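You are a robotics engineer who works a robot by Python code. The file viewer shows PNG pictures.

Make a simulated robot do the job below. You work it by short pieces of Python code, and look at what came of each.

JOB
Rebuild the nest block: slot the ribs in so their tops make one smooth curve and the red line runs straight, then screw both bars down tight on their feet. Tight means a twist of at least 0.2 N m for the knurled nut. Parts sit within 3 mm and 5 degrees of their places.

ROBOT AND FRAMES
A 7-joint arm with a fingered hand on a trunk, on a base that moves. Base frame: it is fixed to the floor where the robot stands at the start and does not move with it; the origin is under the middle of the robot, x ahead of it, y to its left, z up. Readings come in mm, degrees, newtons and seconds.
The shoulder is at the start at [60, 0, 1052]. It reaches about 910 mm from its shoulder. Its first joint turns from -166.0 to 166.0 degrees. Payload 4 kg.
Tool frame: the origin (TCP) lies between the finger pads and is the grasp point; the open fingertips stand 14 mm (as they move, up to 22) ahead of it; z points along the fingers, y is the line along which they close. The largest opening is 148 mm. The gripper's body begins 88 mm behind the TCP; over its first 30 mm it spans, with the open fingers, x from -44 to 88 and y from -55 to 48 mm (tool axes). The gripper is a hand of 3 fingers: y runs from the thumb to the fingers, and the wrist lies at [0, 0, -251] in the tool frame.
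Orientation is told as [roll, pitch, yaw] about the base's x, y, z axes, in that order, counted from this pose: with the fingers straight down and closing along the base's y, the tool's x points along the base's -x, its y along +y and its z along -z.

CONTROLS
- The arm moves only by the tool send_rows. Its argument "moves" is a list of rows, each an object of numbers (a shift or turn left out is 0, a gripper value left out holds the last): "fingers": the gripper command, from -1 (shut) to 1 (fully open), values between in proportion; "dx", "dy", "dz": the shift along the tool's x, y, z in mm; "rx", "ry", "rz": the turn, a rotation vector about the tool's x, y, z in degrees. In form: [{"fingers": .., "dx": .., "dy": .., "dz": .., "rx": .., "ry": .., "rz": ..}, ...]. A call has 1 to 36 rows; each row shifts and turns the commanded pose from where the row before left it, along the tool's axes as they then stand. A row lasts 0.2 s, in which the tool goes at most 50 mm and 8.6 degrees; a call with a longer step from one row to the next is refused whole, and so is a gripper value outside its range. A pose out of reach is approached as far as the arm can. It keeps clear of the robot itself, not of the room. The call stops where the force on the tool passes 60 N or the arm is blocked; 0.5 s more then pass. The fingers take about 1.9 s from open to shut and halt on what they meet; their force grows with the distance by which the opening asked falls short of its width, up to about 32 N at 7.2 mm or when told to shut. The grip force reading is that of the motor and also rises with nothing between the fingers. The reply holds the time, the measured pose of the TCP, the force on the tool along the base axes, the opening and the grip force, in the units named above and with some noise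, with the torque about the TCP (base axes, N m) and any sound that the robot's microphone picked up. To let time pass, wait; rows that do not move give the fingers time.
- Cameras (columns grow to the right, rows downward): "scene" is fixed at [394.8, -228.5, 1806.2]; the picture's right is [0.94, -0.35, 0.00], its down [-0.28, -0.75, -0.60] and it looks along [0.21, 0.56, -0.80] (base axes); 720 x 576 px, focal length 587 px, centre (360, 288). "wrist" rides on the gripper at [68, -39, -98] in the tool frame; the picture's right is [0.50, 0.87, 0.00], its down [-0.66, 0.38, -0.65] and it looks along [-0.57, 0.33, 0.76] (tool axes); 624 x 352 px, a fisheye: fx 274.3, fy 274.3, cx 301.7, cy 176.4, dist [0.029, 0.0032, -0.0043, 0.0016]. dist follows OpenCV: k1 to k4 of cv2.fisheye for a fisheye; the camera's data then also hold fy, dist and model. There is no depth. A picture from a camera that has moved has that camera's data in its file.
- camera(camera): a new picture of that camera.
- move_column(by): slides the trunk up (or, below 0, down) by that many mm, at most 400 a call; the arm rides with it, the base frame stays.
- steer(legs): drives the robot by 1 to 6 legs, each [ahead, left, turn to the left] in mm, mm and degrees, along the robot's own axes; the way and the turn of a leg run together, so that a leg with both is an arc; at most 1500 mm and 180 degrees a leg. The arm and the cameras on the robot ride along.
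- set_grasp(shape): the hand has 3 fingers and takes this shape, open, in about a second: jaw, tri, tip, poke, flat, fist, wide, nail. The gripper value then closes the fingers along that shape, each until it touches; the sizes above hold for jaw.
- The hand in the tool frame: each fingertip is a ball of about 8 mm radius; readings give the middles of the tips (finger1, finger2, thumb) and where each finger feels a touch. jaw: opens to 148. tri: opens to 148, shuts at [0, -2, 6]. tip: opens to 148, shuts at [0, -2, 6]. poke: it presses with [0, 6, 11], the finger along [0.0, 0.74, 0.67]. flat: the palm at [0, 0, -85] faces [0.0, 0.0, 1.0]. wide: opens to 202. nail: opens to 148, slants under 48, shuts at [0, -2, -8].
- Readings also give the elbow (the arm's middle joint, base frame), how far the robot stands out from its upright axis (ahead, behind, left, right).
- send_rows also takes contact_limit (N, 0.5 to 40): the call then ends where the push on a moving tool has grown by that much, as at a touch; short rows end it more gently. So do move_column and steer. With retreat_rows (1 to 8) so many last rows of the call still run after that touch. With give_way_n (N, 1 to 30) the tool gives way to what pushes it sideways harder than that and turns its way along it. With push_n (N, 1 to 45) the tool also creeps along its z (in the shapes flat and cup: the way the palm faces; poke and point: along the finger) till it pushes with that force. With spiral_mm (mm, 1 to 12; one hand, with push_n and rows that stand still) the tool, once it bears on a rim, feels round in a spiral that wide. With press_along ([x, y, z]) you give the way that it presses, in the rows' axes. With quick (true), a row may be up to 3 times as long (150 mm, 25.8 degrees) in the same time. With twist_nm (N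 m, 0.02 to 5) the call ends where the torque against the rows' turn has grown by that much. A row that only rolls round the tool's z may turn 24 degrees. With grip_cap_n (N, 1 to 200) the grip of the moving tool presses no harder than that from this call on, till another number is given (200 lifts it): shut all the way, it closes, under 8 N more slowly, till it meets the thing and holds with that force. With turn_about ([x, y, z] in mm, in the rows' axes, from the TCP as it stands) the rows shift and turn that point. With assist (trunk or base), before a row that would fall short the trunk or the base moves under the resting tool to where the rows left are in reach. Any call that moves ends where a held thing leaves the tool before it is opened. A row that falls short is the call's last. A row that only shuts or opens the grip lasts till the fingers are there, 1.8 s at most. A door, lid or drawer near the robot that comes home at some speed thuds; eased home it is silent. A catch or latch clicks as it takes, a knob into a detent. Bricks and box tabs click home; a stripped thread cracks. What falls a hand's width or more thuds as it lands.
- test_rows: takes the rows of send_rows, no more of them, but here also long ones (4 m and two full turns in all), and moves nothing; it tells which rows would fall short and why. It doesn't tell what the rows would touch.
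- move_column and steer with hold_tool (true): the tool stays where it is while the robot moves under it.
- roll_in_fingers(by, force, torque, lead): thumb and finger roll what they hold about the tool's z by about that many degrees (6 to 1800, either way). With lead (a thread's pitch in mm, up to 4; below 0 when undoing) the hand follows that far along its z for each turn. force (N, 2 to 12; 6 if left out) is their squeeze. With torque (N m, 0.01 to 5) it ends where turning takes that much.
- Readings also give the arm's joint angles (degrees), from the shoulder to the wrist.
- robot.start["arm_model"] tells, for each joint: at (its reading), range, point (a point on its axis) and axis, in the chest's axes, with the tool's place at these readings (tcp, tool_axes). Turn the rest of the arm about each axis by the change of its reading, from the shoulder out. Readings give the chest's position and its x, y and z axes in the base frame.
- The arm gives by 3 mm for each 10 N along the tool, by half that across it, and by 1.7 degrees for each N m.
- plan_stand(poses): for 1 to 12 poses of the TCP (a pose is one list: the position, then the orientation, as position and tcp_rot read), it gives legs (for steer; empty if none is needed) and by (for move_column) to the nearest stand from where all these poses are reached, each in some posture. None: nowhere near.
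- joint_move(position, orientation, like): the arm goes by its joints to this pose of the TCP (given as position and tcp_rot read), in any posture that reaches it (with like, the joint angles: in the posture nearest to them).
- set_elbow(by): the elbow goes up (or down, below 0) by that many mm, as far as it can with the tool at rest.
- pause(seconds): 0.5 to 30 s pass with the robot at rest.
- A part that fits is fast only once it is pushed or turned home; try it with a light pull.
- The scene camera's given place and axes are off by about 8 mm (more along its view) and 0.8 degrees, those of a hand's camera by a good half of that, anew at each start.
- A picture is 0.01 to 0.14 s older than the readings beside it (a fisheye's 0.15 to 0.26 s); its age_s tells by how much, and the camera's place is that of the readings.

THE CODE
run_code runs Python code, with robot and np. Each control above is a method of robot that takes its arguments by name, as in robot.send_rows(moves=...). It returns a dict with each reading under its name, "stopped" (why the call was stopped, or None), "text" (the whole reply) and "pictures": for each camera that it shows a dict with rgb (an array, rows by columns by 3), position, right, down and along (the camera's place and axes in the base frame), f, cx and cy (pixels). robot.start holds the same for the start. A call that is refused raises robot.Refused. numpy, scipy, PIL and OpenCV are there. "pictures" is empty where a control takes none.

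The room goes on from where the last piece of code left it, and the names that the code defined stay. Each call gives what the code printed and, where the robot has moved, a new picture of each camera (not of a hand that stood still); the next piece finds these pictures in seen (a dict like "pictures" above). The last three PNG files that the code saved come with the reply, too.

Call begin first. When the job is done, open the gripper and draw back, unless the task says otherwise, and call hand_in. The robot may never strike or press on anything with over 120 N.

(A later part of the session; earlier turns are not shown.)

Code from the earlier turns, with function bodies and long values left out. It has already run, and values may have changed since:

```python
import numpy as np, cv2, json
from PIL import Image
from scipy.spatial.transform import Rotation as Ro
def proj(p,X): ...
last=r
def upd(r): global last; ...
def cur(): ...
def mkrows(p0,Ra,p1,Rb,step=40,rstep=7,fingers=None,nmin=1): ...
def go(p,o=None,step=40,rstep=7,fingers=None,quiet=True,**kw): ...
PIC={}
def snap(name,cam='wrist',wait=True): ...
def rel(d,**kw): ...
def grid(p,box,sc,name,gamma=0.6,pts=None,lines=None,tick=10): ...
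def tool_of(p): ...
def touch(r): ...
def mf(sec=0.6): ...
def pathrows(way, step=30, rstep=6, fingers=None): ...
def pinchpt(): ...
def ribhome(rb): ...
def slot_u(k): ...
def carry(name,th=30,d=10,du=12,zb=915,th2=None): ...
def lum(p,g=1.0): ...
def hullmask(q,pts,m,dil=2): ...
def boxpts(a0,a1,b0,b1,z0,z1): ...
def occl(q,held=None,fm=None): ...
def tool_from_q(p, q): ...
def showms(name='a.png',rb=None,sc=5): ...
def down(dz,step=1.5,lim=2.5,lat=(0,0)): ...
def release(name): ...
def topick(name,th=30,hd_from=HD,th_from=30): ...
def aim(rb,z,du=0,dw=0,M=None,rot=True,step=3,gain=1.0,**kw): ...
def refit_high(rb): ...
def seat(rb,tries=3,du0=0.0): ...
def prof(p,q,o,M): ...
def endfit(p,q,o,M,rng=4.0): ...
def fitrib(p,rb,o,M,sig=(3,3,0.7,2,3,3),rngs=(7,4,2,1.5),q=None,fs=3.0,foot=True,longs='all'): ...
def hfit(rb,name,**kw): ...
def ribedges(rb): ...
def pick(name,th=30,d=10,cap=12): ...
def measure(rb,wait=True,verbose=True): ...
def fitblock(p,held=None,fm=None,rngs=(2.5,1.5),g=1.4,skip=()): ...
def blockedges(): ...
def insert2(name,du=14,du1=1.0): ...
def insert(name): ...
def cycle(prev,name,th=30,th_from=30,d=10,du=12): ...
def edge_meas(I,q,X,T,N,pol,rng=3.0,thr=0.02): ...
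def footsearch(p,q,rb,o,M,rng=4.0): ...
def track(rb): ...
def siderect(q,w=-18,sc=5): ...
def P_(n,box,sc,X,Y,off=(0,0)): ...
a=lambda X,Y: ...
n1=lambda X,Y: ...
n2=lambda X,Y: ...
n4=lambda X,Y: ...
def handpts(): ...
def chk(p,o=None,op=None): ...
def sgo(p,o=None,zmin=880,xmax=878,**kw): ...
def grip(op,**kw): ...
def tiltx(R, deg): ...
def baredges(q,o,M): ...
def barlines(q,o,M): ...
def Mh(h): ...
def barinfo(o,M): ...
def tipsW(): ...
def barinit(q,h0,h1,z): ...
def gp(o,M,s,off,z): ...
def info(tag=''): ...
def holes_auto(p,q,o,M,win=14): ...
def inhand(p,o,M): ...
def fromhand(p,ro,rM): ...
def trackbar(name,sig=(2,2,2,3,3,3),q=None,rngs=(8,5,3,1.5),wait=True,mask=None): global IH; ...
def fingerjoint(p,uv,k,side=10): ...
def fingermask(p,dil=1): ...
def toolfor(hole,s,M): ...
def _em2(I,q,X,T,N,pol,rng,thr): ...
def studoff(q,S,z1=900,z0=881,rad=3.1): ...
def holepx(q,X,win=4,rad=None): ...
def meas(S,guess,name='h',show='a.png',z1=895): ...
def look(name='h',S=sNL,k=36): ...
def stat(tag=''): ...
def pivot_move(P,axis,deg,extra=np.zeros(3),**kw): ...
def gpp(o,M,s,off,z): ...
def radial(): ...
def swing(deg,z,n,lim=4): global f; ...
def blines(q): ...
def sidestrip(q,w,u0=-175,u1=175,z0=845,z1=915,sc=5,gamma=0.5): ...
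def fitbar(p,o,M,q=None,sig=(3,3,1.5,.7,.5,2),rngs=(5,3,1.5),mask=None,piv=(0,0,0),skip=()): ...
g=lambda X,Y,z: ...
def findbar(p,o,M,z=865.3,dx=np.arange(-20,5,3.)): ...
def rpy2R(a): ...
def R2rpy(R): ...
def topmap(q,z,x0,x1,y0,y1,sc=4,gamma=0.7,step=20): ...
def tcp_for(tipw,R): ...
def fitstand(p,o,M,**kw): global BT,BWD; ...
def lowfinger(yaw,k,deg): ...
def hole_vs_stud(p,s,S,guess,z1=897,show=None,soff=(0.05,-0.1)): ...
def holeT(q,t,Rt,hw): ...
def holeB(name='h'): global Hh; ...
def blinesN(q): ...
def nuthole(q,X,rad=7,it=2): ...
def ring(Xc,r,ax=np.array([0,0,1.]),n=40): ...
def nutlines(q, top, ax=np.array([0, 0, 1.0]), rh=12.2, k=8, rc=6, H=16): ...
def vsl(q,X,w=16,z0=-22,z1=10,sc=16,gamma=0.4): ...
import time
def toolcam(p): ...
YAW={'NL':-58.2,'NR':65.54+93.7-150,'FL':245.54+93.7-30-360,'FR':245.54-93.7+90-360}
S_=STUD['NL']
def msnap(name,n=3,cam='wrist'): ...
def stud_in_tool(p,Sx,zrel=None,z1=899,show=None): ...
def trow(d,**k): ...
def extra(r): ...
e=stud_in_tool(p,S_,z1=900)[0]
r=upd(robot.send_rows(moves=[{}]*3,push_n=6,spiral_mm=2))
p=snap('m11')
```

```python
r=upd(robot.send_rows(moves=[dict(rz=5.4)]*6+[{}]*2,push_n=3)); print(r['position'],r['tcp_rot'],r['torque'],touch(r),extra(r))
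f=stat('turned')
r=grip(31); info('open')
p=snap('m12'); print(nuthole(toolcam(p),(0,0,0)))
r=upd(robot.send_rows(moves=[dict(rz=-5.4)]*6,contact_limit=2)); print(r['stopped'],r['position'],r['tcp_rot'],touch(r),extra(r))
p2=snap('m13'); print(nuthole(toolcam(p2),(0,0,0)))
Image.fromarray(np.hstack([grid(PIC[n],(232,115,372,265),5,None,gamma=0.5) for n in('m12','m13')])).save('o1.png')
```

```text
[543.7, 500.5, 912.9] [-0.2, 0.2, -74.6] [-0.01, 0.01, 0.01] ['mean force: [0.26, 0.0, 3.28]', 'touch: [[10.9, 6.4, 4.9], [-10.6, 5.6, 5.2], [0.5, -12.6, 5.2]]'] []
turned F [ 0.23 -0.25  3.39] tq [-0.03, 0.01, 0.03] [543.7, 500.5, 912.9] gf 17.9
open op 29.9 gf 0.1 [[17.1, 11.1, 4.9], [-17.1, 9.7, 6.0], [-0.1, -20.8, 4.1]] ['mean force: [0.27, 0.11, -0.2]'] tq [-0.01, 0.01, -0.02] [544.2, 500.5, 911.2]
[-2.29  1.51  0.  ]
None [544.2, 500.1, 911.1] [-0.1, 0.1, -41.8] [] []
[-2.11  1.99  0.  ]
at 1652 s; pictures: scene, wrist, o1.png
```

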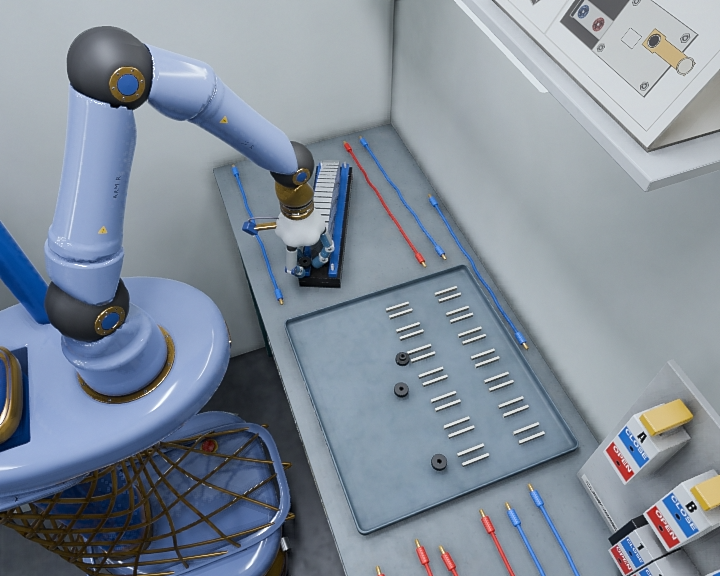

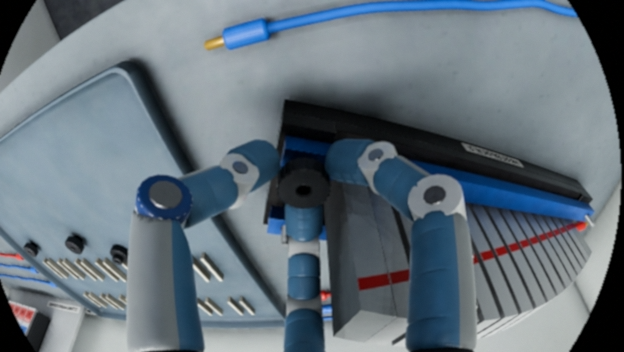

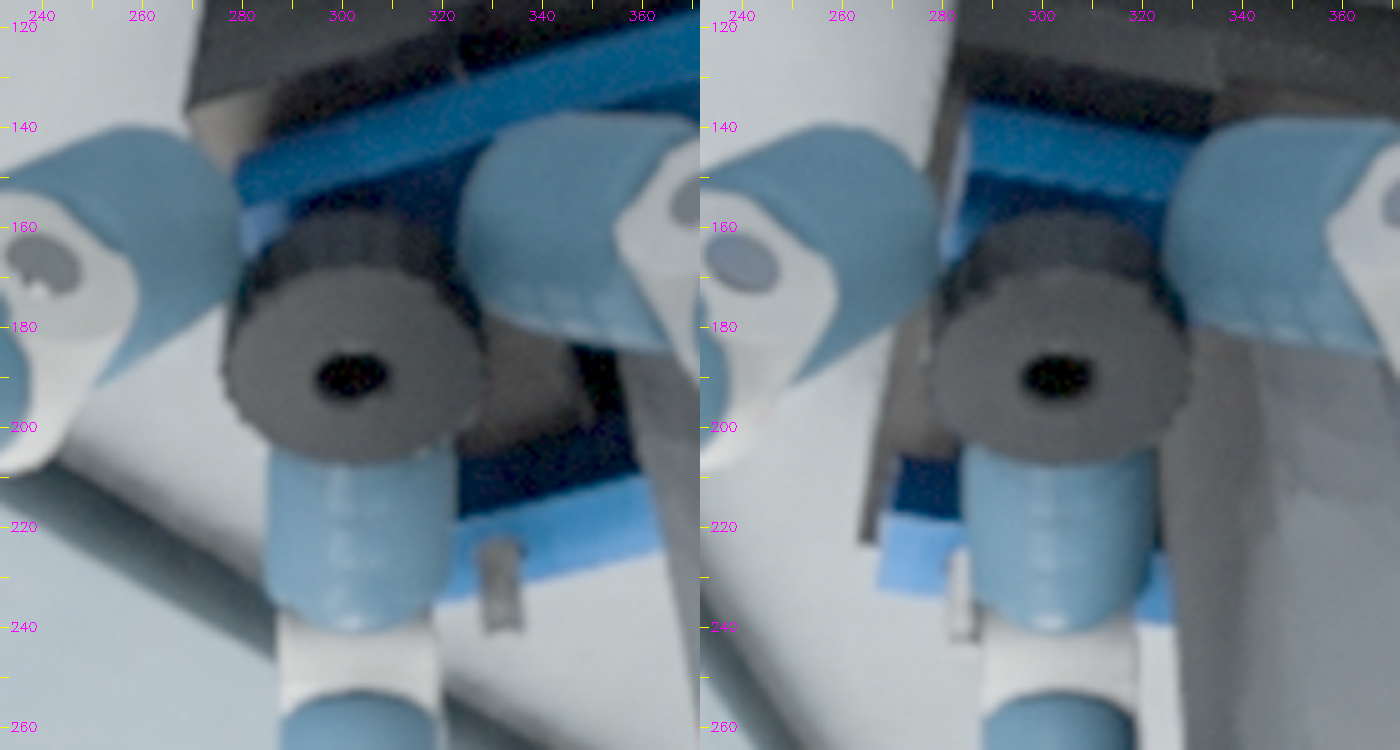

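```python
def stroke(ang=33,dz=0.09,press=0.5,cap=10,tw=0.12,op=31,rows=3,verbose=False):
    r1=upd(robot.send_rows(moves=[dict(fingers=-1)],grip_cap_n=cap))
    f0=np.array(r1['force']); y0=rpy2R(r1['tcp_rot'])
    r2=upd(robot.send_rows(moves=[dict(rz=ang/rows,dz=(dz+press)/rows)]*rows,twist_nm=tw))
    d=np.degrees(Ro.from_matrix(y0.T@rpy2R(r2['tcp_rot'])).as_rotvec()[2])
    out=dict(d=round(float(d),1),op=r2['opening'],F0=r1['force'],F=r2['force'],tq=r2['torque'][2],pos=r2['position'],tips=r2['fingertips'],stop=r2['stopped'],ex=extra(r2)+extra(r1))
    if r2['stopped'] or r1['stopped']: return out
    r3=upd(robot.send_rows(moves=[dict(fingers=op/74-1)]+[dict(rz=-ang/rows,dz=-press/rows)]*rows))
    out['back']=(r3['position'],r3['tcp_rot'],r3['opening'],touch(r3),r3['stopped'],extra(r3))
    return out
w0=time.time()
for i in range(3):
    o=stroke(); print(o)
    if o['stop']: break
print(time.time()-w0)
p=snap('m14'); print(nuthole(toolcam(p),(-1,1,0)))
Image.fromarray(np.hstack([grid(PIC[n],(232,115,372,265),5,None,gamma=0.5) for n in('m13','m14')])).save('o1.png')
```

```text
{'d': 33.2, 'op': 21.7, 'F0': [1.5, 1.2, -0.2], 'F': [-0.6, 0.8, 0.4], 'tq': 0.03, 'pos': [543.5, 498.4, 910.3], 'tips': [[15.8, 9.5, 6.8], [-15.0, 8.9, 5.6], [-0.6, -18.1, 4.8]], 'stop': None, 'ex': [], 'back': ([543.3, 498.9, 913.3], [-0.2, 0.2, -42.0], 30.7, [], None, [])}
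{'d': 33.1, 'op': 21.0, 'F0': [0.1, 0.6, -0.3], 'F': [0.1, -0.7, 0.1], 'tq': 0.01, 'pos': [542.7, 499.6, 910.8], 'tips': [[16.7, 8.9, 6.2], [-15.0, 9.6, 5.7], [-0.5, -18.2, 4.8]], 'stop': None, 'ex': [], 'back': ([543.6, 500.9, 912.1], [0.2, 0.4, -41.9], 30.5, [], None, [])}
{'d': 33.2, 'op': 21.4, 'F0': [-0.3, 0.4, 0.3], 'F': [-1.2, -2.8, -0.1], 'tq': 0.0, 'pos': [543.5, 500.7, 911.8], 'tips': [[15.8, 8.6, 4.3], [-14.7, 8.6, 6.2], [0.0, -18.6, 6.1]], 'stop': None, 'ex': [], 'back': ([543.8, 501.4, 912.0], [0.1, 0.4, -41.8], 31.2, [], None, [])}
23.090623140335083
[-1.56  0.55  0.  ]
at 1665 s; pictures: scene, wrist, o1.png
```

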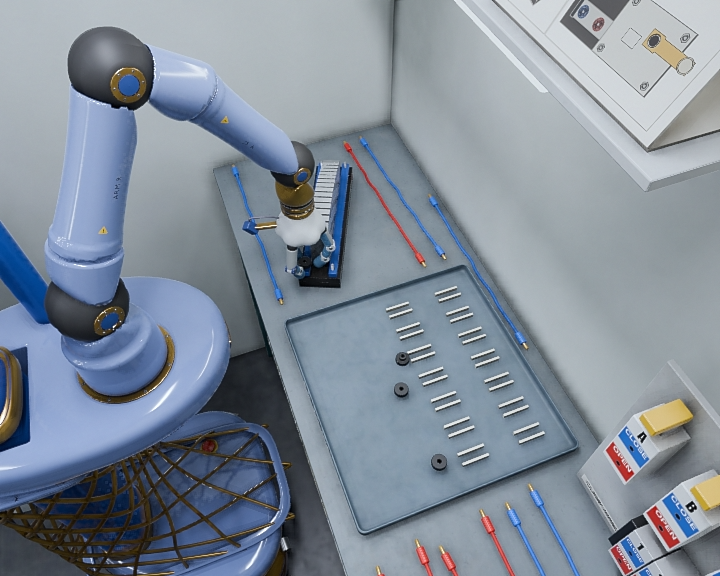

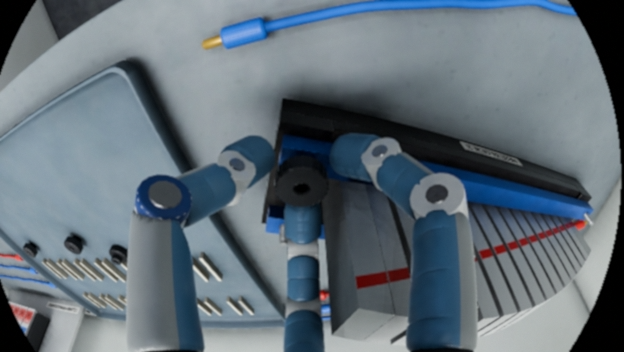

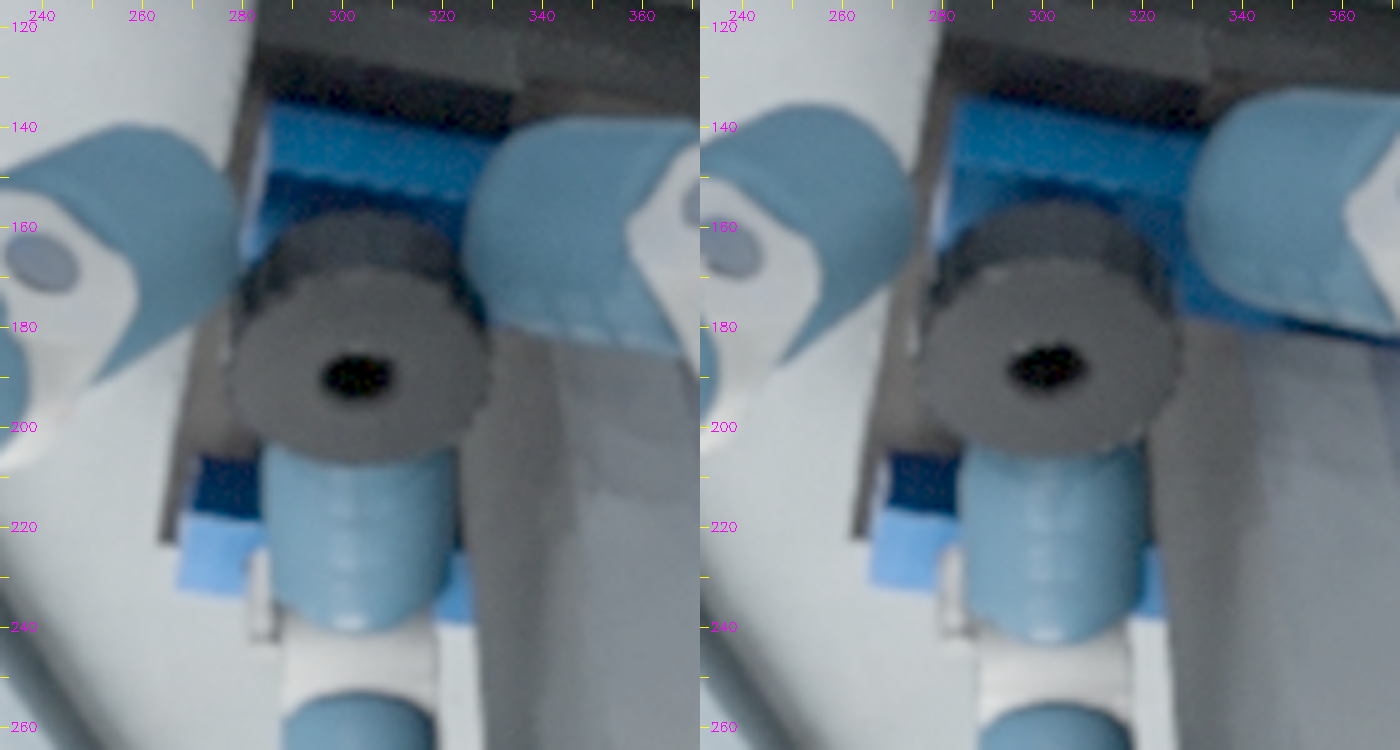

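```python
def shiftpx(pa,pb,box,m=7):
    x0,y0,x1,y1=box; g=lambda p: cv2.resize(p['rgb'].astype(np.float32)**0.5,None,fx=4,fy=4,interpolation=cv2.INTER_CUBIC)
    A=g(pa)[y0*4:y1*4,x0*4:x1*4]; Bm=g(pb)[(y0-m)*4:(y1+m)*4,(x0-m)*4:(x1+m)*4]
    M=cv2.matchTemplate(Bm,A,cv2.TM_CCOEFF_NORMED); j,i=np.unravel_index(M.argmax(),M.shape)
    f=lambda a,b,c: 0.5*(a-c)/(a-2*b+c)
    di=f(*M[j,i-1:i+2]) if 0<i<M.shape[1]-1 else 0; dj=f(*M[j-1:j+2,i]) if 0<j<M.shape[0]-1 else 0
    return np.array([(i+di)/4-m,(j+dj)/4-m]),M.max()
def holeuv(p):
    tc=toolcam(p); return proj(tc,nuthole(tc,(-1,1,0),rad=7.5,it=3))[0]
def descent(pa,pb,box=(278,122,322,148)):
    d,m=shiftpx(pa,pb,box); dh=holeuv(pb)-holeuv(pa)
    return round(float((d[1]*1.1-dh[1])/1.36),2),d.round(2),dh.round(2),round(float(m),2)
AIM={}
def stroke(key,ang=33,dz=0.09,press=0.4,cap=10,tw=0.12,op=31,rows=3):
    A=AIM[key]
    r1=upd(robot.send_rows(moves=[dict(fingers=-1)],grip_cap_n=cap)); y0=rpy2R(r1['tcp_rot'])
    if r1['stopped']: return dict(stop=r1['stopped'])
    r2=upd(robot.send_rows(moves=[dict(rz=ang/rows,dz=(dz+press)/rows)]*rows,twist_nm=tw))
    d=np.degrees(Ro.from_matrix(y0.T@rpy2R(r2['tcp_rot'])).as_rotvec()[2]); A['turn']+=d; A['p'][2]-=dz
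    T=np.array(r2['fingertips'])
    out=dict(d=round(float(d),1),op=r2['opening'],F=r2['force'],tq=r2['torque'][2],pos=r2['position'],stop=r2['stopped'],ex=extra(r2)+extra(r1))
    if r2['stopped']: return out
    out['back']=backswing(key,op,rows,press); out['stop']=last['stopped']
    return out
def backswing(key,op=31,rows=3,press=0.0):
    A=AIM[key]; t,Rc=cur(); e=A['p']-t; e[2]-=press; e=np.where(np.abs(e)>0.6,e*0.5,0); e[2]+=press
    rv=Ro.from_matrix(Rc.T@A['R']).as_rotvec()
    Rb=A['R'] if np.degrees(np.hypot(*rv[:2]))>0.7 else Rc@Ro.from_rotvec([0,0,rv[2]]).as_matrix()
    mv=mkrows(t,Rc,t+e,Rb,rstep=12 if Rb is not A['R'] else 8)
    if Rb is not A['R']:
        for m_ in mv: m_['rx']=m_['ry']=0
    r3=upd(robot.send_rows(moves=[dict(fingers=op/74-1)]+mv))
    return (r3['position'],r3['tcp_rot'],touch(r3),extra(r3))
AIM['NL']=dict(p=np.array([543.6,500.6,911.8]),R=rpy2R([0,0,-41.8]),turn=132.)
print(descent(PIC['m13'],PIC['m14']))
for i in range(8):
    o=stroke('NL'); print(o)
    if o['stop']: break
p=snap('m15'); print(AIM['NL']['turn'],descent(PIC['m13'],p))
Image.fromarray(np.hstack([grid(PIC[n],(232,115,372,265),5,None,gamma=0.5) for n in('m13','m15')])).save('o1.png')
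```

```text
(0.3, array([-2.2 , -1.25]), array([-2.03, -1.79]), 0.97)
{'d': 33.2, 'op': 21.4, 'F': [0.8, -0.9, -0.1], 'tq': 0.04, 'pos': [542.2, 499.8, 911.8], 'stop': None, 'ex': [], 'back': ([543.8, 501.5, 912.1], [-0.1, 0.2, -41.3], [], [])}
{'d': 32.9, 'op': 20.7, 'F': [0.2, -1.4, 0.0], 'tq': 0.03, 'pos': [543.3, 501.0, 911.0], 'stop': None, 'ex': [], 'back': ([543.6, 501.5, 910.6], [0.0, 0.4, -41.8], [], [])}
{'d': 33.2, 'op': 22.3, 'F': [-0.1, -0.2, 1.3], 'tq': 0.05, 'pos': [544.1, 499.0, 909.9], 'stop': None, 'ex': [], 'back': ([544.2, 501.7, 911.3], [-0.1, 0.4, -41.4], [], [])}
{'d': 32.8, 'op': 21.3, 'F': [-0.2, -1.7, -0.4], 'tq': 0.01, 'pos': [545.0, 500.7, 910.9], 'stop': None, 'ex': [], 'back': ([543.2, 501.4, 911.7], [0.0, 0.3, -41.6], [], [])}
{'d': 33.2, 'op': 22.7, 'F': [0.8, -2.3, 1.5], 'tq': 0.02, 'pos': [542.7, 501.2, 911.0], 'stop': None, 'ex': [], 'back': ([543.9, 501.9, 910.2], [-0.4, 0.4, -41.4], [], [])}
{'d': 33.0, 'op': 20.8, 'F': [1.3, -1.1, -0.7], 'tq': 0.05, 'pos': [544.3, 501.8, 909.8], 'stop': None, 'ex': [], 'back': ([544.4, 501.8, 910.7], [0.0, 0.2, -41.7], [], [])}
{'d': 33.0, 'op': 19.7, 'F': [0.0, 0.4, 0.5], 'tq': 0.03, 'pos': [544.4, 501.4, 910.3], 'stop': None, 'ex': [], 'back': ([542.5, 501.1, 910.2], [-0.2, 0.2, -41.6], [], [])}
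{'d': 33.2, 'op': 20.8, 'F': [-3.7, -0.7, 0.4], 'tq': 0.01, 'pos': [542.4, 501.6, 910.0], 'stop': None, 'ex': [], 'back': ([545.0, 499.9, 909.7], [0.2, 0.4, -41.5], [], [])}
396.49658698572733 (0.42, array([-0.54, -0.83]), array([ 0.23, -1.49]), 0.98)
at 1699 s; pictures: scene, wrist, o1.png
```

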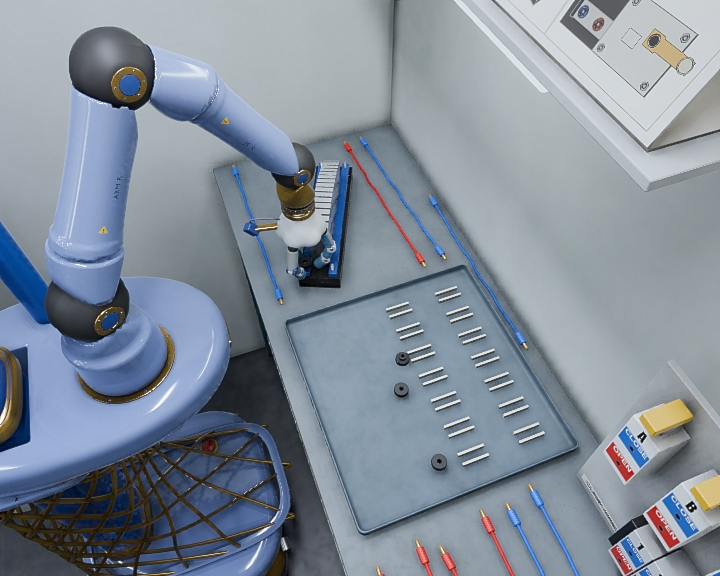

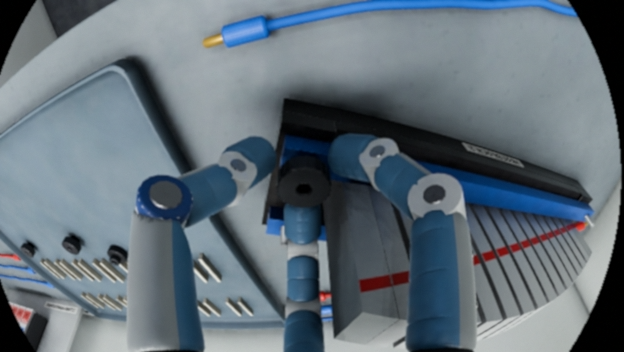

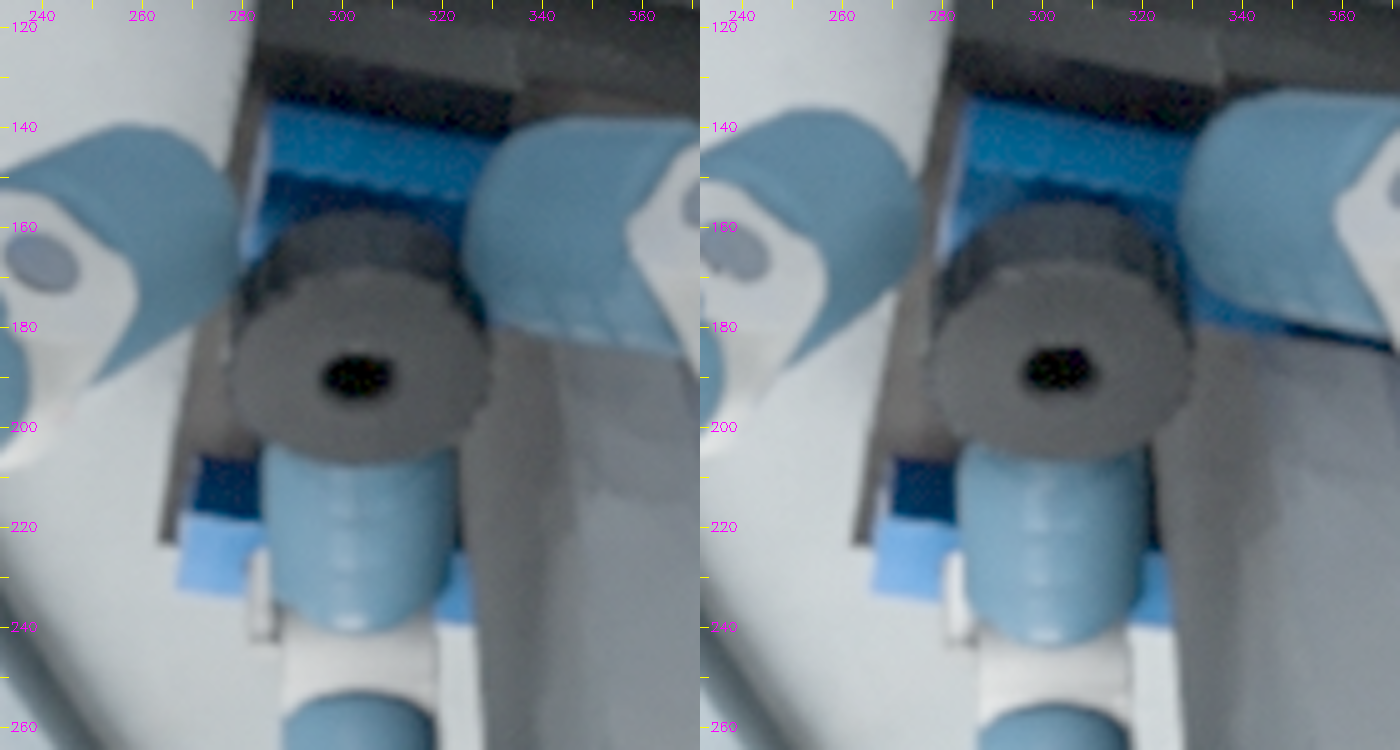

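```python
def pulltest(lim=2.5,n=5):
    upd(robot.send_rows(moves=[dict(fingers=-1)],grip_cap_n=14)); f0=mf(0.6); z0=last['position'][2]
    r=upd(robot.send_rows(moves=[dict(dz=-0.7)]*n,contact_limit=lim)); f=mf(0.6)
    print('pull',f0,'->',f,'dz',round(last['position'][2]-z0,1),r['stopped'] is not None)
    return f,last['position'][2]-z0
f,dzp=pulltest()
if f[2]>-1.2:
    r=upd(robot.send_rows(moves=[dict(dz=0.7)]*8,contact_limit=2)); print(r['position'],r['force'])
grip(31); print(backswing('NL'))
p=snap('m16'); print(descent(PIC['m13'],p))
```

```text
pull [-0.25  0.56  0.12] -> [-0.06  1.31 -0.06] dz -0.2 True
[543.2, 501.4, 907.5] [-0.3, -0.7, 0.1]
([542.7, 499.3, 909.8], [0.1, 0.2, -41.7], [], [])
(1.05, array([0.32, 1.63]), array([1.28, 0.37]), 0.96)
at 1706 s; pictures: scene, wrist
```

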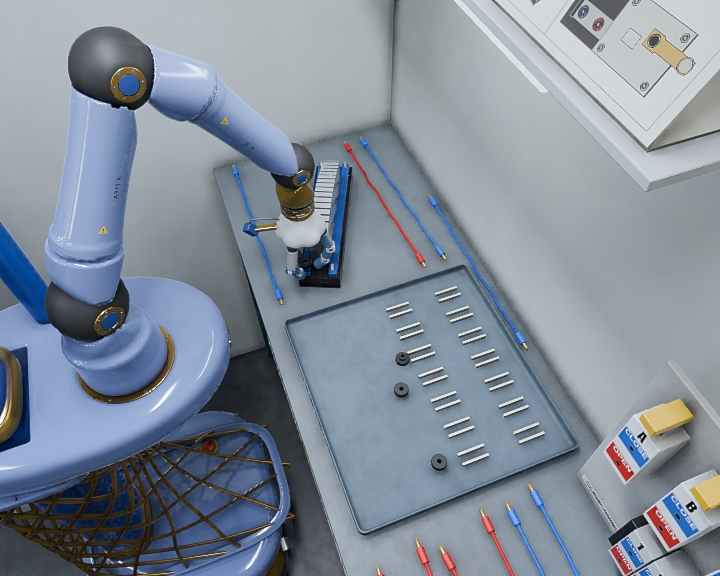

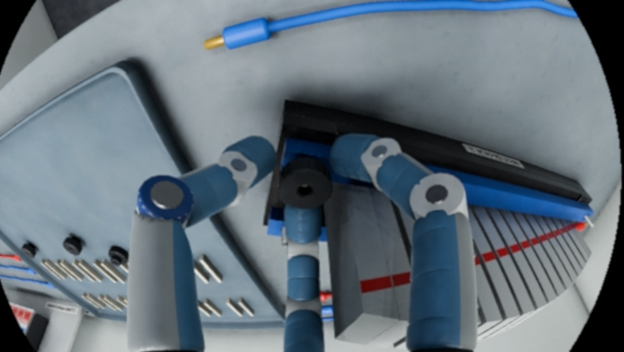

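```python
def pulltest(n=4):
    upd(robot.send_rows(moves=[dict(fingers=-1)],grip_cap_n=14)); f0=mf(0.6); z0=last['position'][2]; out=[(f0[2],z0)]
    for i in range(n):
        r=upd(robot.send_rows(moves=[dict(dz=-0.7)])); f=mf(0.6); out.append((f[2],last['position'][2]))
        if f[2]<-2: break
    upd(robot.send_rows(moves=[dict(dz=0.7*(i+1))]))
    print('pull',[(float(a),b) for a,b in out],last['position'],last['force']); return f[2]
pulltest()
grip(31); print(backswing('NL'))
p=snap('m17'); print(descent(PIC['m13'],p))
```

```text
pull [(-1.7, 906.3), (-2.81, 907.8)] [543.2, 498.3, 907.8] [-2.9, -0.2, -2.8]
([543.0, 499.8, 910.3], [0.1, 0.3, -41.7], [], [])
(1.17, array([-0.56, -0.04]), array([ 0.69, -1.64]), 0.97)
at 1712 s; pictures: scene, wrist
```

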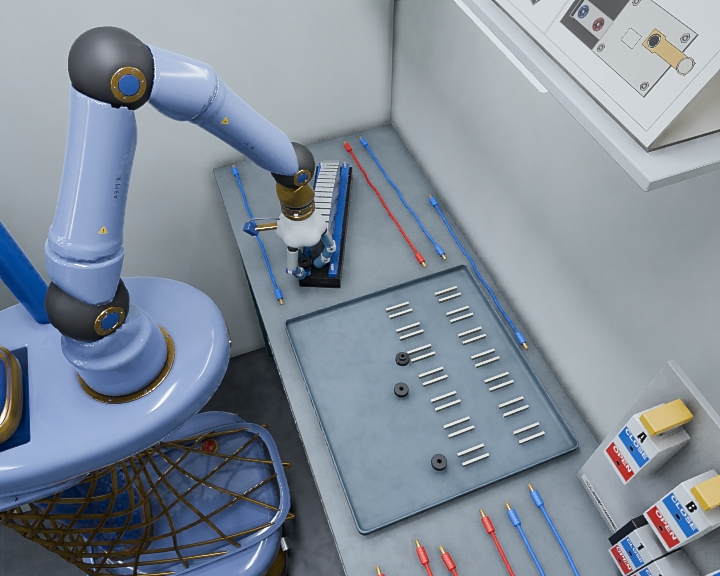

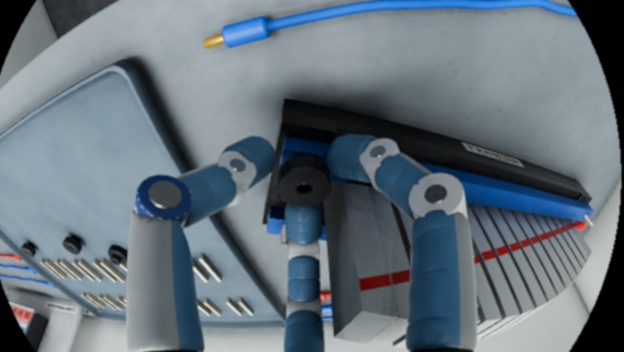

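```python
def runstrokes(key,n,**kw):
    w0=time.time()
    for i in range(n):
        o=stroke(key,**kw)
        print(i,o.get('d'),'op',o.get('op'),'F',o.get('F'),'tq',o.get('tq'),o.get('pos'),o.get('ex') or '',(o.get('back') or [0,0,'',''])[2:] if any((o.get('back') or [0,0,'',''])[2:]) else '',o['stop'] or '')
        if o['stop']: break
    print('turned',round(AIM[key]['turn']),'wall',round(time.time()-w0)); return o
o=runstrokes('NL',16)
p=snap('m18'); print(descent(PIC['m13'],p))
Image.fromarray(np.hstack([grid(PIC[n],(232,115,372,265),5,None,gamma=0.5) for n in('m13','m18')])).save('o1.png')
```

```text
0 32.9 op 21.4 F [-0.9, -0.9, 0.6] tq 0.04 [542.5, 499.4, 909.8]   
1 33.0 op 22.2 F [-1.1, -1.8, 0.1] tq 0.02 [543.6, 499.8, 910.2]   
2 33.2 op 20.4 F [-1.7, -1.5, -0.8] tq 0.02 [544.1, 500.6, 910.7]   
3 33.1 op 21.6 F [0.7, -1.0, -0.1] tq 0.03 [544.1, 500.4, 911.1]   
4 33.0 op 21.9 F [-1.5, -0.4, 1.4] tq 0.04 [542.8, 500.2, 909.2]   
5 32.9 op 19.9 F [-0.2, -1.7, 0.4] tq 0.04 [543.9, 500.5, 909.8]   
6 33.1 op 21.5 F [-3.1, 1.9, 0.4] tq 0.04 [540.8, 500.9, 907.9] ['stopped in row 3: the torque grew by the amount asked; the commanded pose is now the measured one']  stopped in row 3: the torque grew by the amount asked; the commanded pose is now the measured one
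turned 628 wall 72
(0.26, array([-7.,  7.]), array([-0.39,  7.35]), 0.52)
at 1742 s; pictures: scene, wrist, o1.png
```

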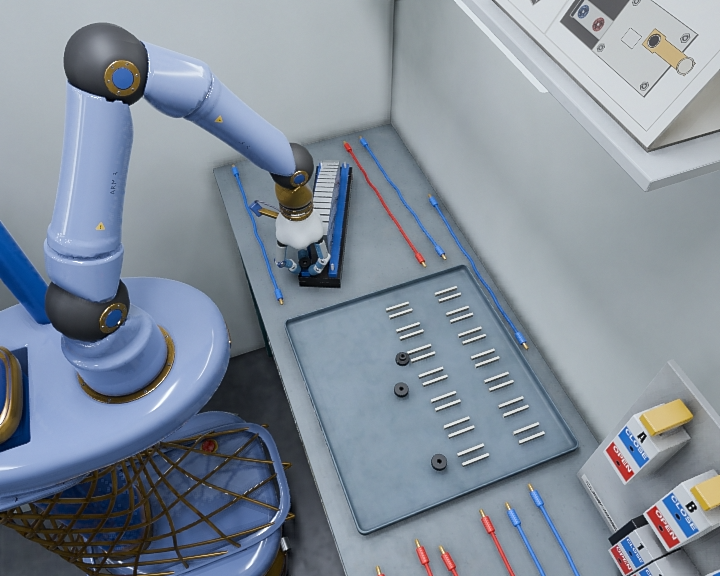

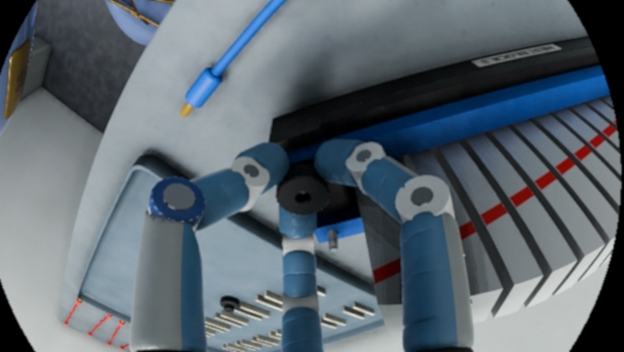

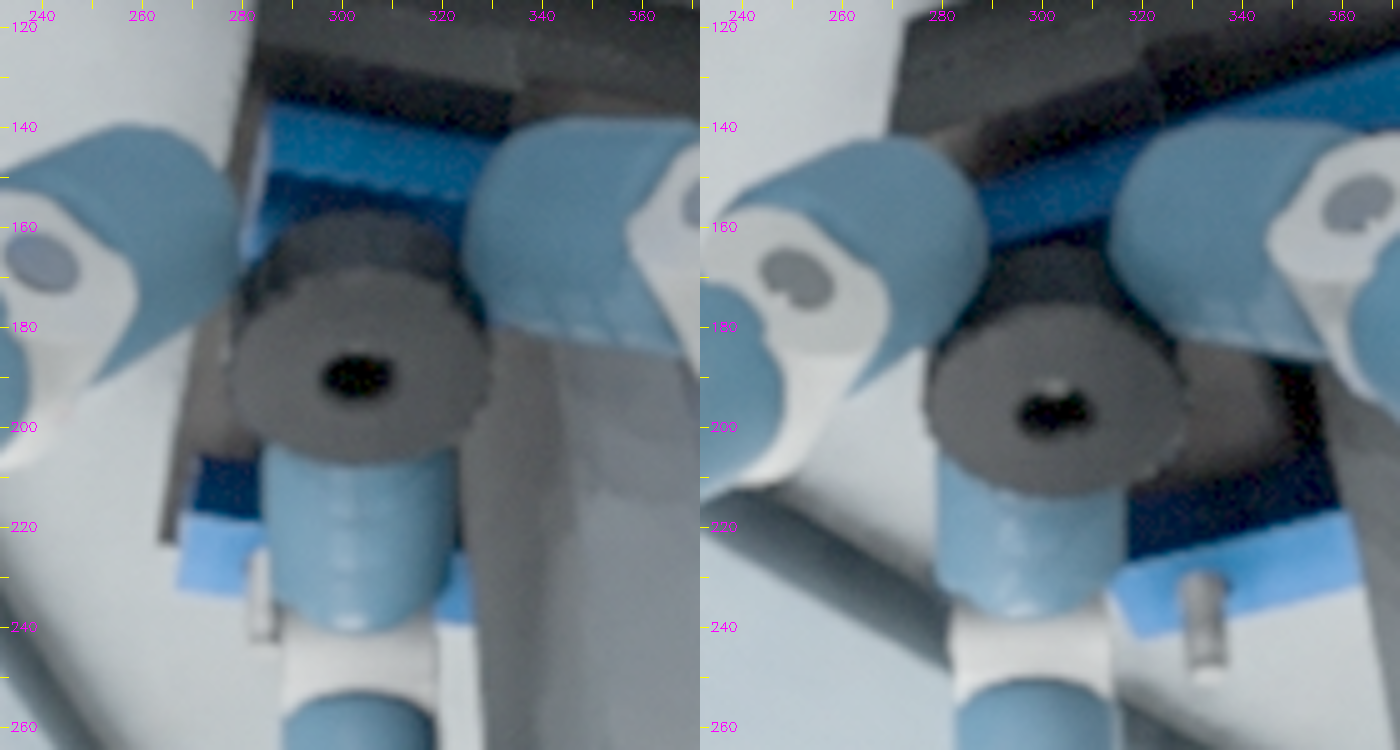

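```python
r=upd(robot.pause(seconds=1)); print(r['text'])
grip(31); info('open')
A=AIM['NL']; A['p'][2]=911.3
r=rel([0,0,2.5]); print(r['position'])
print(backswing('NL')); info('')
p=snap('m19'); print(descent(PIC['m13'],p))
Image.fromarray(np.hstack([grid(PIC[n],(232,115,372,265),5,None,gamma=0.5) for n in('m13','m19')])).save('o1.png')
```

```text
t: 1743.0
position: [540.6, 500.5, 908.1]
tcp_rot: [-0.4, 0.4, -75.0]
force: [-4.3, 1.1, -0.4]
mean force: [-3.81, 1.21, 0.13]
torque: [0.06, 0.02, -0.05]
opening: 20.0
gripper_force: 9.8
shape: tip
fingertips: [[14.5, 7.1, 4.9], [-18.2, 8.2, 6.5], [0.2, -15.3, 5.1]]
touch: [[10.0, 7.2, 5.9], [-13.2, 7.5, 3.8], [-0.3, -10.5, 3.4]]
joint angles: [-37.7, 24.1, -20.7, 124.1, 15.6, 34.6, -9.6]
elbow: [334.3, 468.4, 1406.6]
trunk travel left (down, up): [-549.0, 41.0]
robot x, y, heading: [132.2, 377.6, -0.1]
stands out: [458.0, 314.0, 334.0, 317.0]
chest position: [134.0, 377.6, 1113.9]
chest axes: [[1.0, -0.0037, 0.0002], [0.0037, 1.0, -0.0002], [-0.0002, 0.0002, 1.0]]
open op 30.5 gf 0.0 [[18.7, 10.3, 5.4], [-22.1, 11.1, 6.3], [0.0, -21.9, 5.4]] ['mean force: [0.45, 1.17, 3.69]', 'touch: [[15.9, 12.7, 14.3], -, -]'] tq [0.07, -0.07, -0.01] [541.1, 501.1, 907.9]
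[541.7, 500.8, 910.0]
([543.3, 501.4, 909.0], [-0.2, 0.5, -41.5], [], [])
 op 32.6 gf 0.0 [[20.5, 11.4, 6.0], [-21.3, 12.5, 6.2], [0.1, -24.3, 5.5]] ['mean force: [-0.11, -0.13, 0.01]'] tq [-0.02, 0.0, -0.03] [543.3, 501.5, 911.5]
(2.03, array([-3.39,  1.3 ]), array([-3.45, -1.34]), 0.97)
at 1750 s; pictures: scene, wrist, o1.png
```

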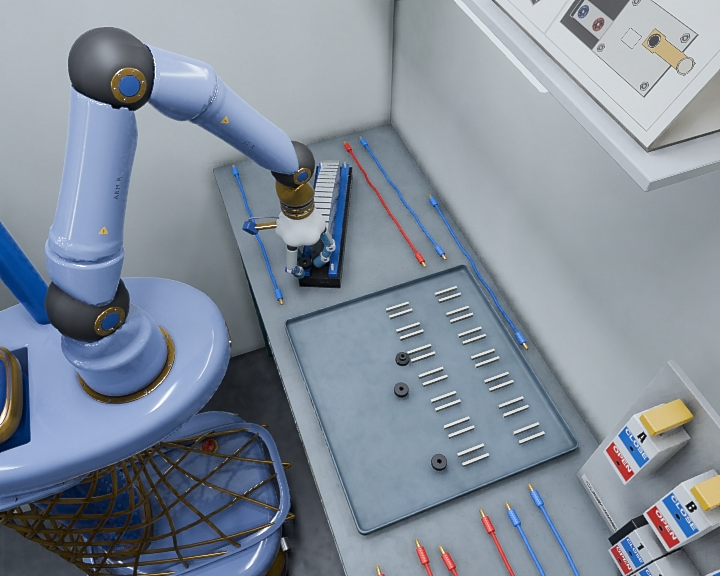

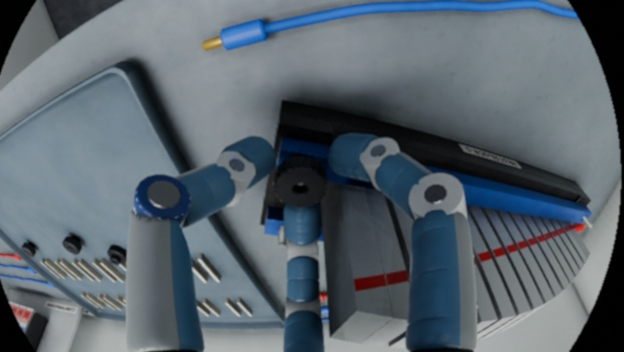

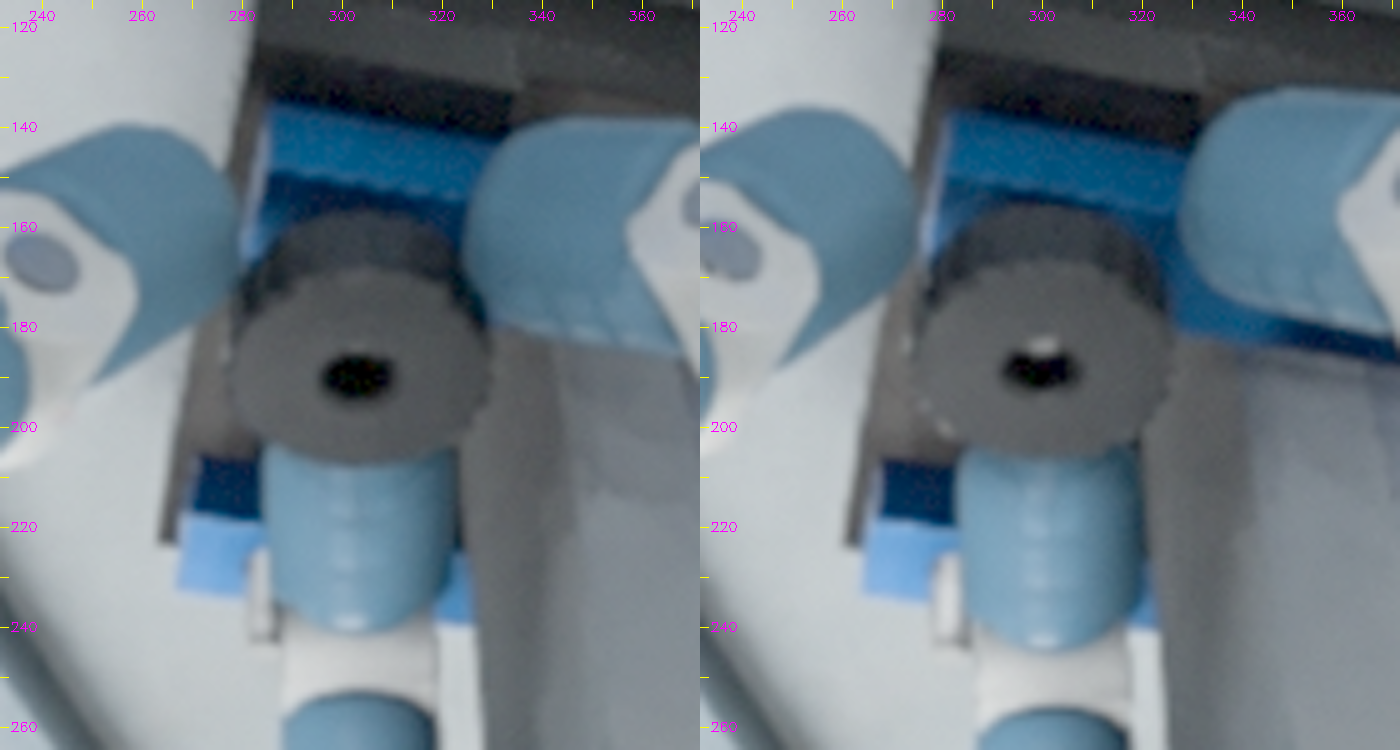

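```python
def backswing(key,op=31,rows=3,press=0.0,gain=0.3):
    A=AIM[key]; t,Rc=cur(); e=A['p']-t; e[2]-=press; e=np.clip(e*gain,-0.8,0.8); e[2]+=press
    rv=Ro.from_matrix(Rc.T@A['R']).as_rotvec(); n=max(1,int(np.ceil(abs(np.degrees(rv[2]))/12)))
    v=Rc.T@e; mv=[dict(fingers=op/74-1)]
    tl=np.degrees(Ro.from_rotvec([0,0,rv[2]]).inv().apply([0,0,0]))
    mv+=[dict(dx=float(v[0]),dy=float(v[1]),dz=float(v[2]),rz=float(np.degrees(rv[2])/n)*0.0)] if False else []
    R_=Rc.copy()
    for i in range(n):
        v=R_.T@e/n; mv.append(dict(dx=float(v[0]),dy=float(v[1]),dz=float(v[2]),rz=float(np.degrees(rv[2])/n))); R_=R_@Ro.from_rotvec([0,0,rv[2]/n]).as_matrix()
    if max(abs(m_.get('rz',0)) for m_ in mv)>8.5:   # fast rows may only roll
        v=Rc.T@e; mv=[dict(fingers=op/74-1),dict(dx=float(v[0]),dy=float(v[1]),dz=float(v[2]))]+[dict(rz=float(np.degrees(rv[2])/n))]*n
    r3=upd(robot.send_rows(moves=mv))
    return (r3['position'],r3['tcp_rot'],touch(r3),extra(r3))
def stroke(key,ang=33,dz=0.09,press=0.0,cap=10,tw=0.12,op=31,rows=3):
    A=AIM[key]
    r1=upd(robot.send_rows(moves=[dict(fingers=-1)],grip_cap_n=cap)); y0=rpy2R(r1['tcp_rot'])
    if r1['stopped']: return dict(stop=r1['stopped'])
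    if A['p'][2]-dz<A['zmin']: dz=0
    r2=upd(robot.send_rows(moves=[dict(rz=ang/rows,dz=(dz+press)/rows)]*rows,twist_nm=tw))
    d=np.degrees(Ro.from_matrix(y0.T@rpy2R(r2['tcp_rot'])).as_rotvec()[2]); A['turn']+=d; A['p'][2]-=dz
    out=dict(d=round(float(d),1),op=r2['opening'],F=r2['force'],tq=r2['torque'][2],pos=r2['position'],stop=r2['stopped'],ex=extra(r2)+extra(r1))
    if r2['stopped']: return out
    out['back']=backswing(key,op,rows,press); out['stop']=last['stopped']
    return out
A=AIM['NL']; A['p']=np.array([543.2,500.6,911.8]); A['zmin']=911.3
o=runstrokes('NL',12)
p=snap('m20'); print(descent(PIC['m13'],p))
Image.fromarray(np.hstack([grid(PIC[n],(232,115,372,265),5,None,gamma=0.5) for n in('m13','m20')])).save('o1.png')
```

```text
0 33.0 op 23.2 F [1.4, 0.2, 0.9] tq 0.05 [544.1, 501.6, 910.3]   
1 32.9 op 22.2 F [-0.5, -0.6, 0.5] tq 0.02 [543.7, 502.2, 910.3]   
2 33.4 op 21.8 F [-0.5, -1.0, 0.2] tq 0.03 [543.0, 502.4, 909.7]   
3 32.8 op 21.1 F [-0.5, -0.5, -1.0] tq 0.02 [543.1, 499.5, 911.5]   
4 33.1 op 23.3 F [0.7, -0.3, 0.1] tq 0.02 [542.7, 500.1, 909.5]   
5 32.9 op 23.1 F [0.7, -0.6, 1.2] tq 0.06 [542.5, 499.3, 911.3]   
6 33.3 op 23.7 F [2.5, -1.1, 0.5] tq 0.03 [543.5, 501.0, 911.6]   
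7 33.1 op 22.1 F [-2.2, -2.5, 0.0] tq 0.04 [543.4, 500.1, 911.3]   
8 33.2 op 21.8 F [0.7, -0.3, 0.3] tq 0.03 [543.2, 501.7, 912.2]   
9 32.9 op 23.2 F [2.6, -0.8, 1.1] tq 0.01 [542.8, 501.4, 912.0]   
10 33.1 op 22.1 F [0.0, 0.6, -1.0] tq 0.01 [543.2, 501.6, 912.1]   
11 32.7 op 20.7 F [-1.1, 1.1, -0.6] tq 0.02 [543.0, 499.7, 912.1]   
turned 1024 wall 109
(2.96, array([-0.46,  3.24]), array([-0.11, -0.47]), 0.95)
at 1803 s; pictures: scene, wrist, o1.png
```

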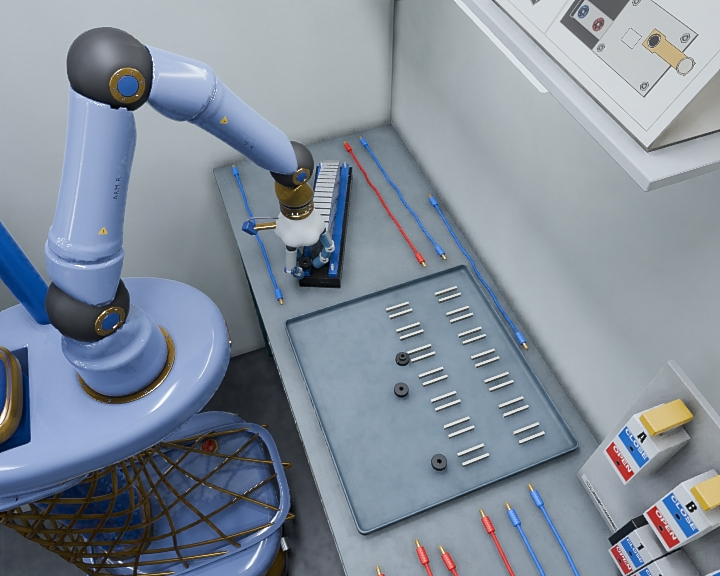

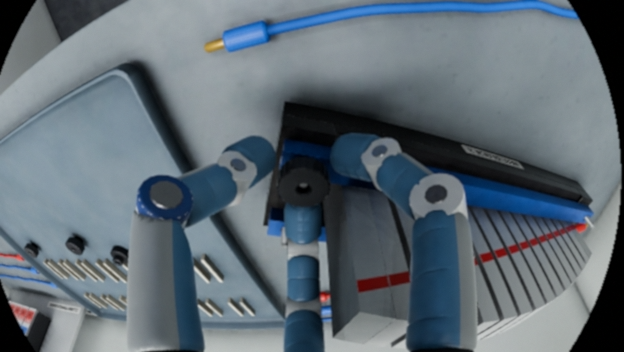

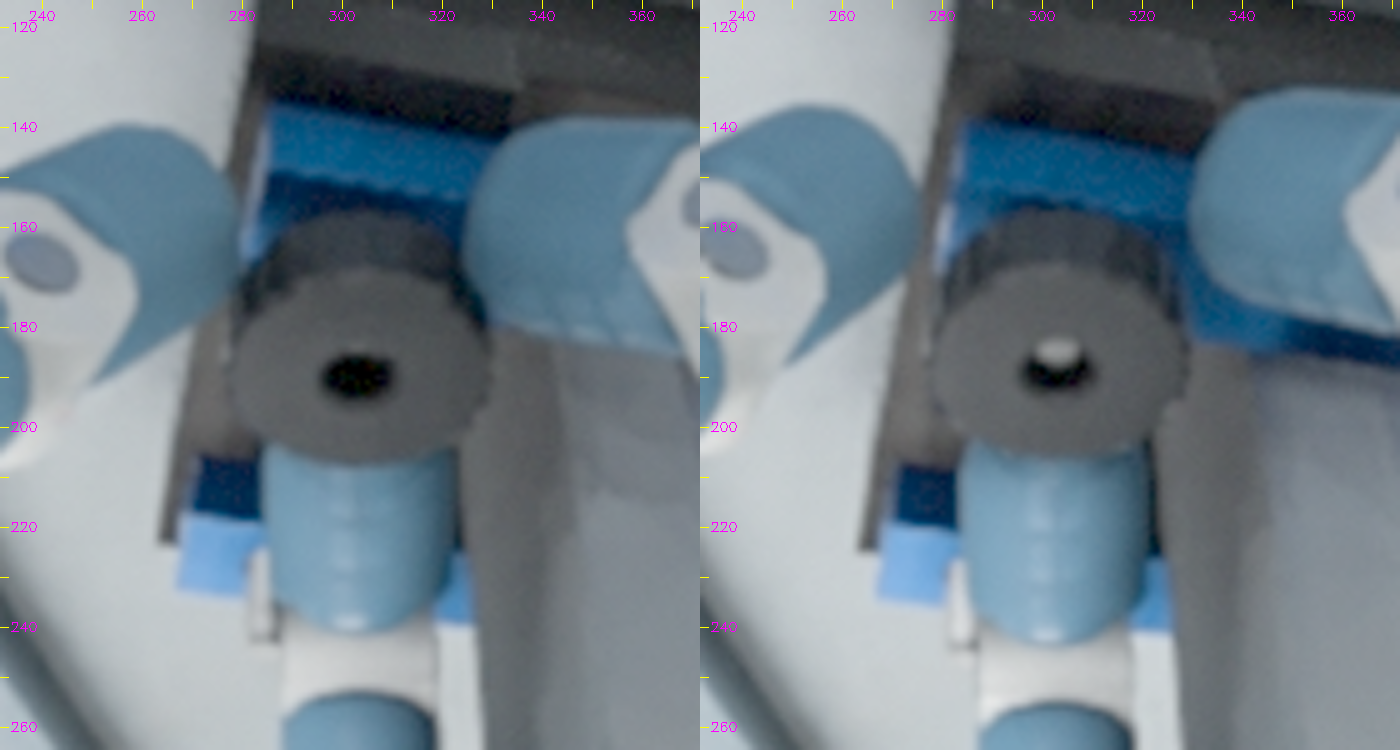

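```python
def leave(key,z=1000):
    grip(34); t,Rc=cur()
    r=go(t,[0,0,YAW[key]],contact_limit=3)
    r=go([t[0],t[1],t[2]+25],[0,0,YAW[key]],step=10,contact_limit=3); 
    if r['stopped']: raise Exception('touch')
    go([t[0],t[1],z],[0,0,YAW[key]],step=25)
def hover(N,yaw,name):
    Rn=rpy2R([0,0,yaw]); N=np.array(N,float)
    sgo([N[0],N[1],930],Rn,zmin=900); grip(37); go([N[0],N[1],893],Rn,step=15)
    for i in range(3):
        p=snap(name); t=cur()[0]; tc=toolcam(p); zt=t[2]-869
        h=nuthole(tc,(0,0,zt),rad=9,it=4); e=cur()[1]@h; e[2]=0; print('nut off',e[:2],t)
        if np.linalg.norm(e)<1.3: break
        rel(e*0.85)
    grid(p,(200,80,420,280),4,'o2.png',gamma=0.5,lines=[proj(tc,ring(np.r_[0,0,zt],12.2))])
    return e
leave('NL')
sgo([580,330,1000],[0,0,-90],zmin=975)
hover((621.5,197),-90,'k1')
```

```text
go [542.3 500.2 935.7] err [-0.1  0.8  2.4] 0.3
go [ 580.  330. 1000.] err [ 2.1 -3.5 -2.2] 0.14
go [621.5 197.  930. ] err [-1.1 -0.8  4.3] 0.14
go [621.5 197.  893. ] err [-0.4  2.2 -1.8] 0.1
nut off [ 0.77 -2.01] [621.4 198.9 891.3]
nut off [ 0.85 -2.04] [621.4 198.9 891.4]
nut off [ 0.14 -1.03] [622.9 197.4 891. ]
at 1814 s; pictures: scene, wrist, o2.png
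```

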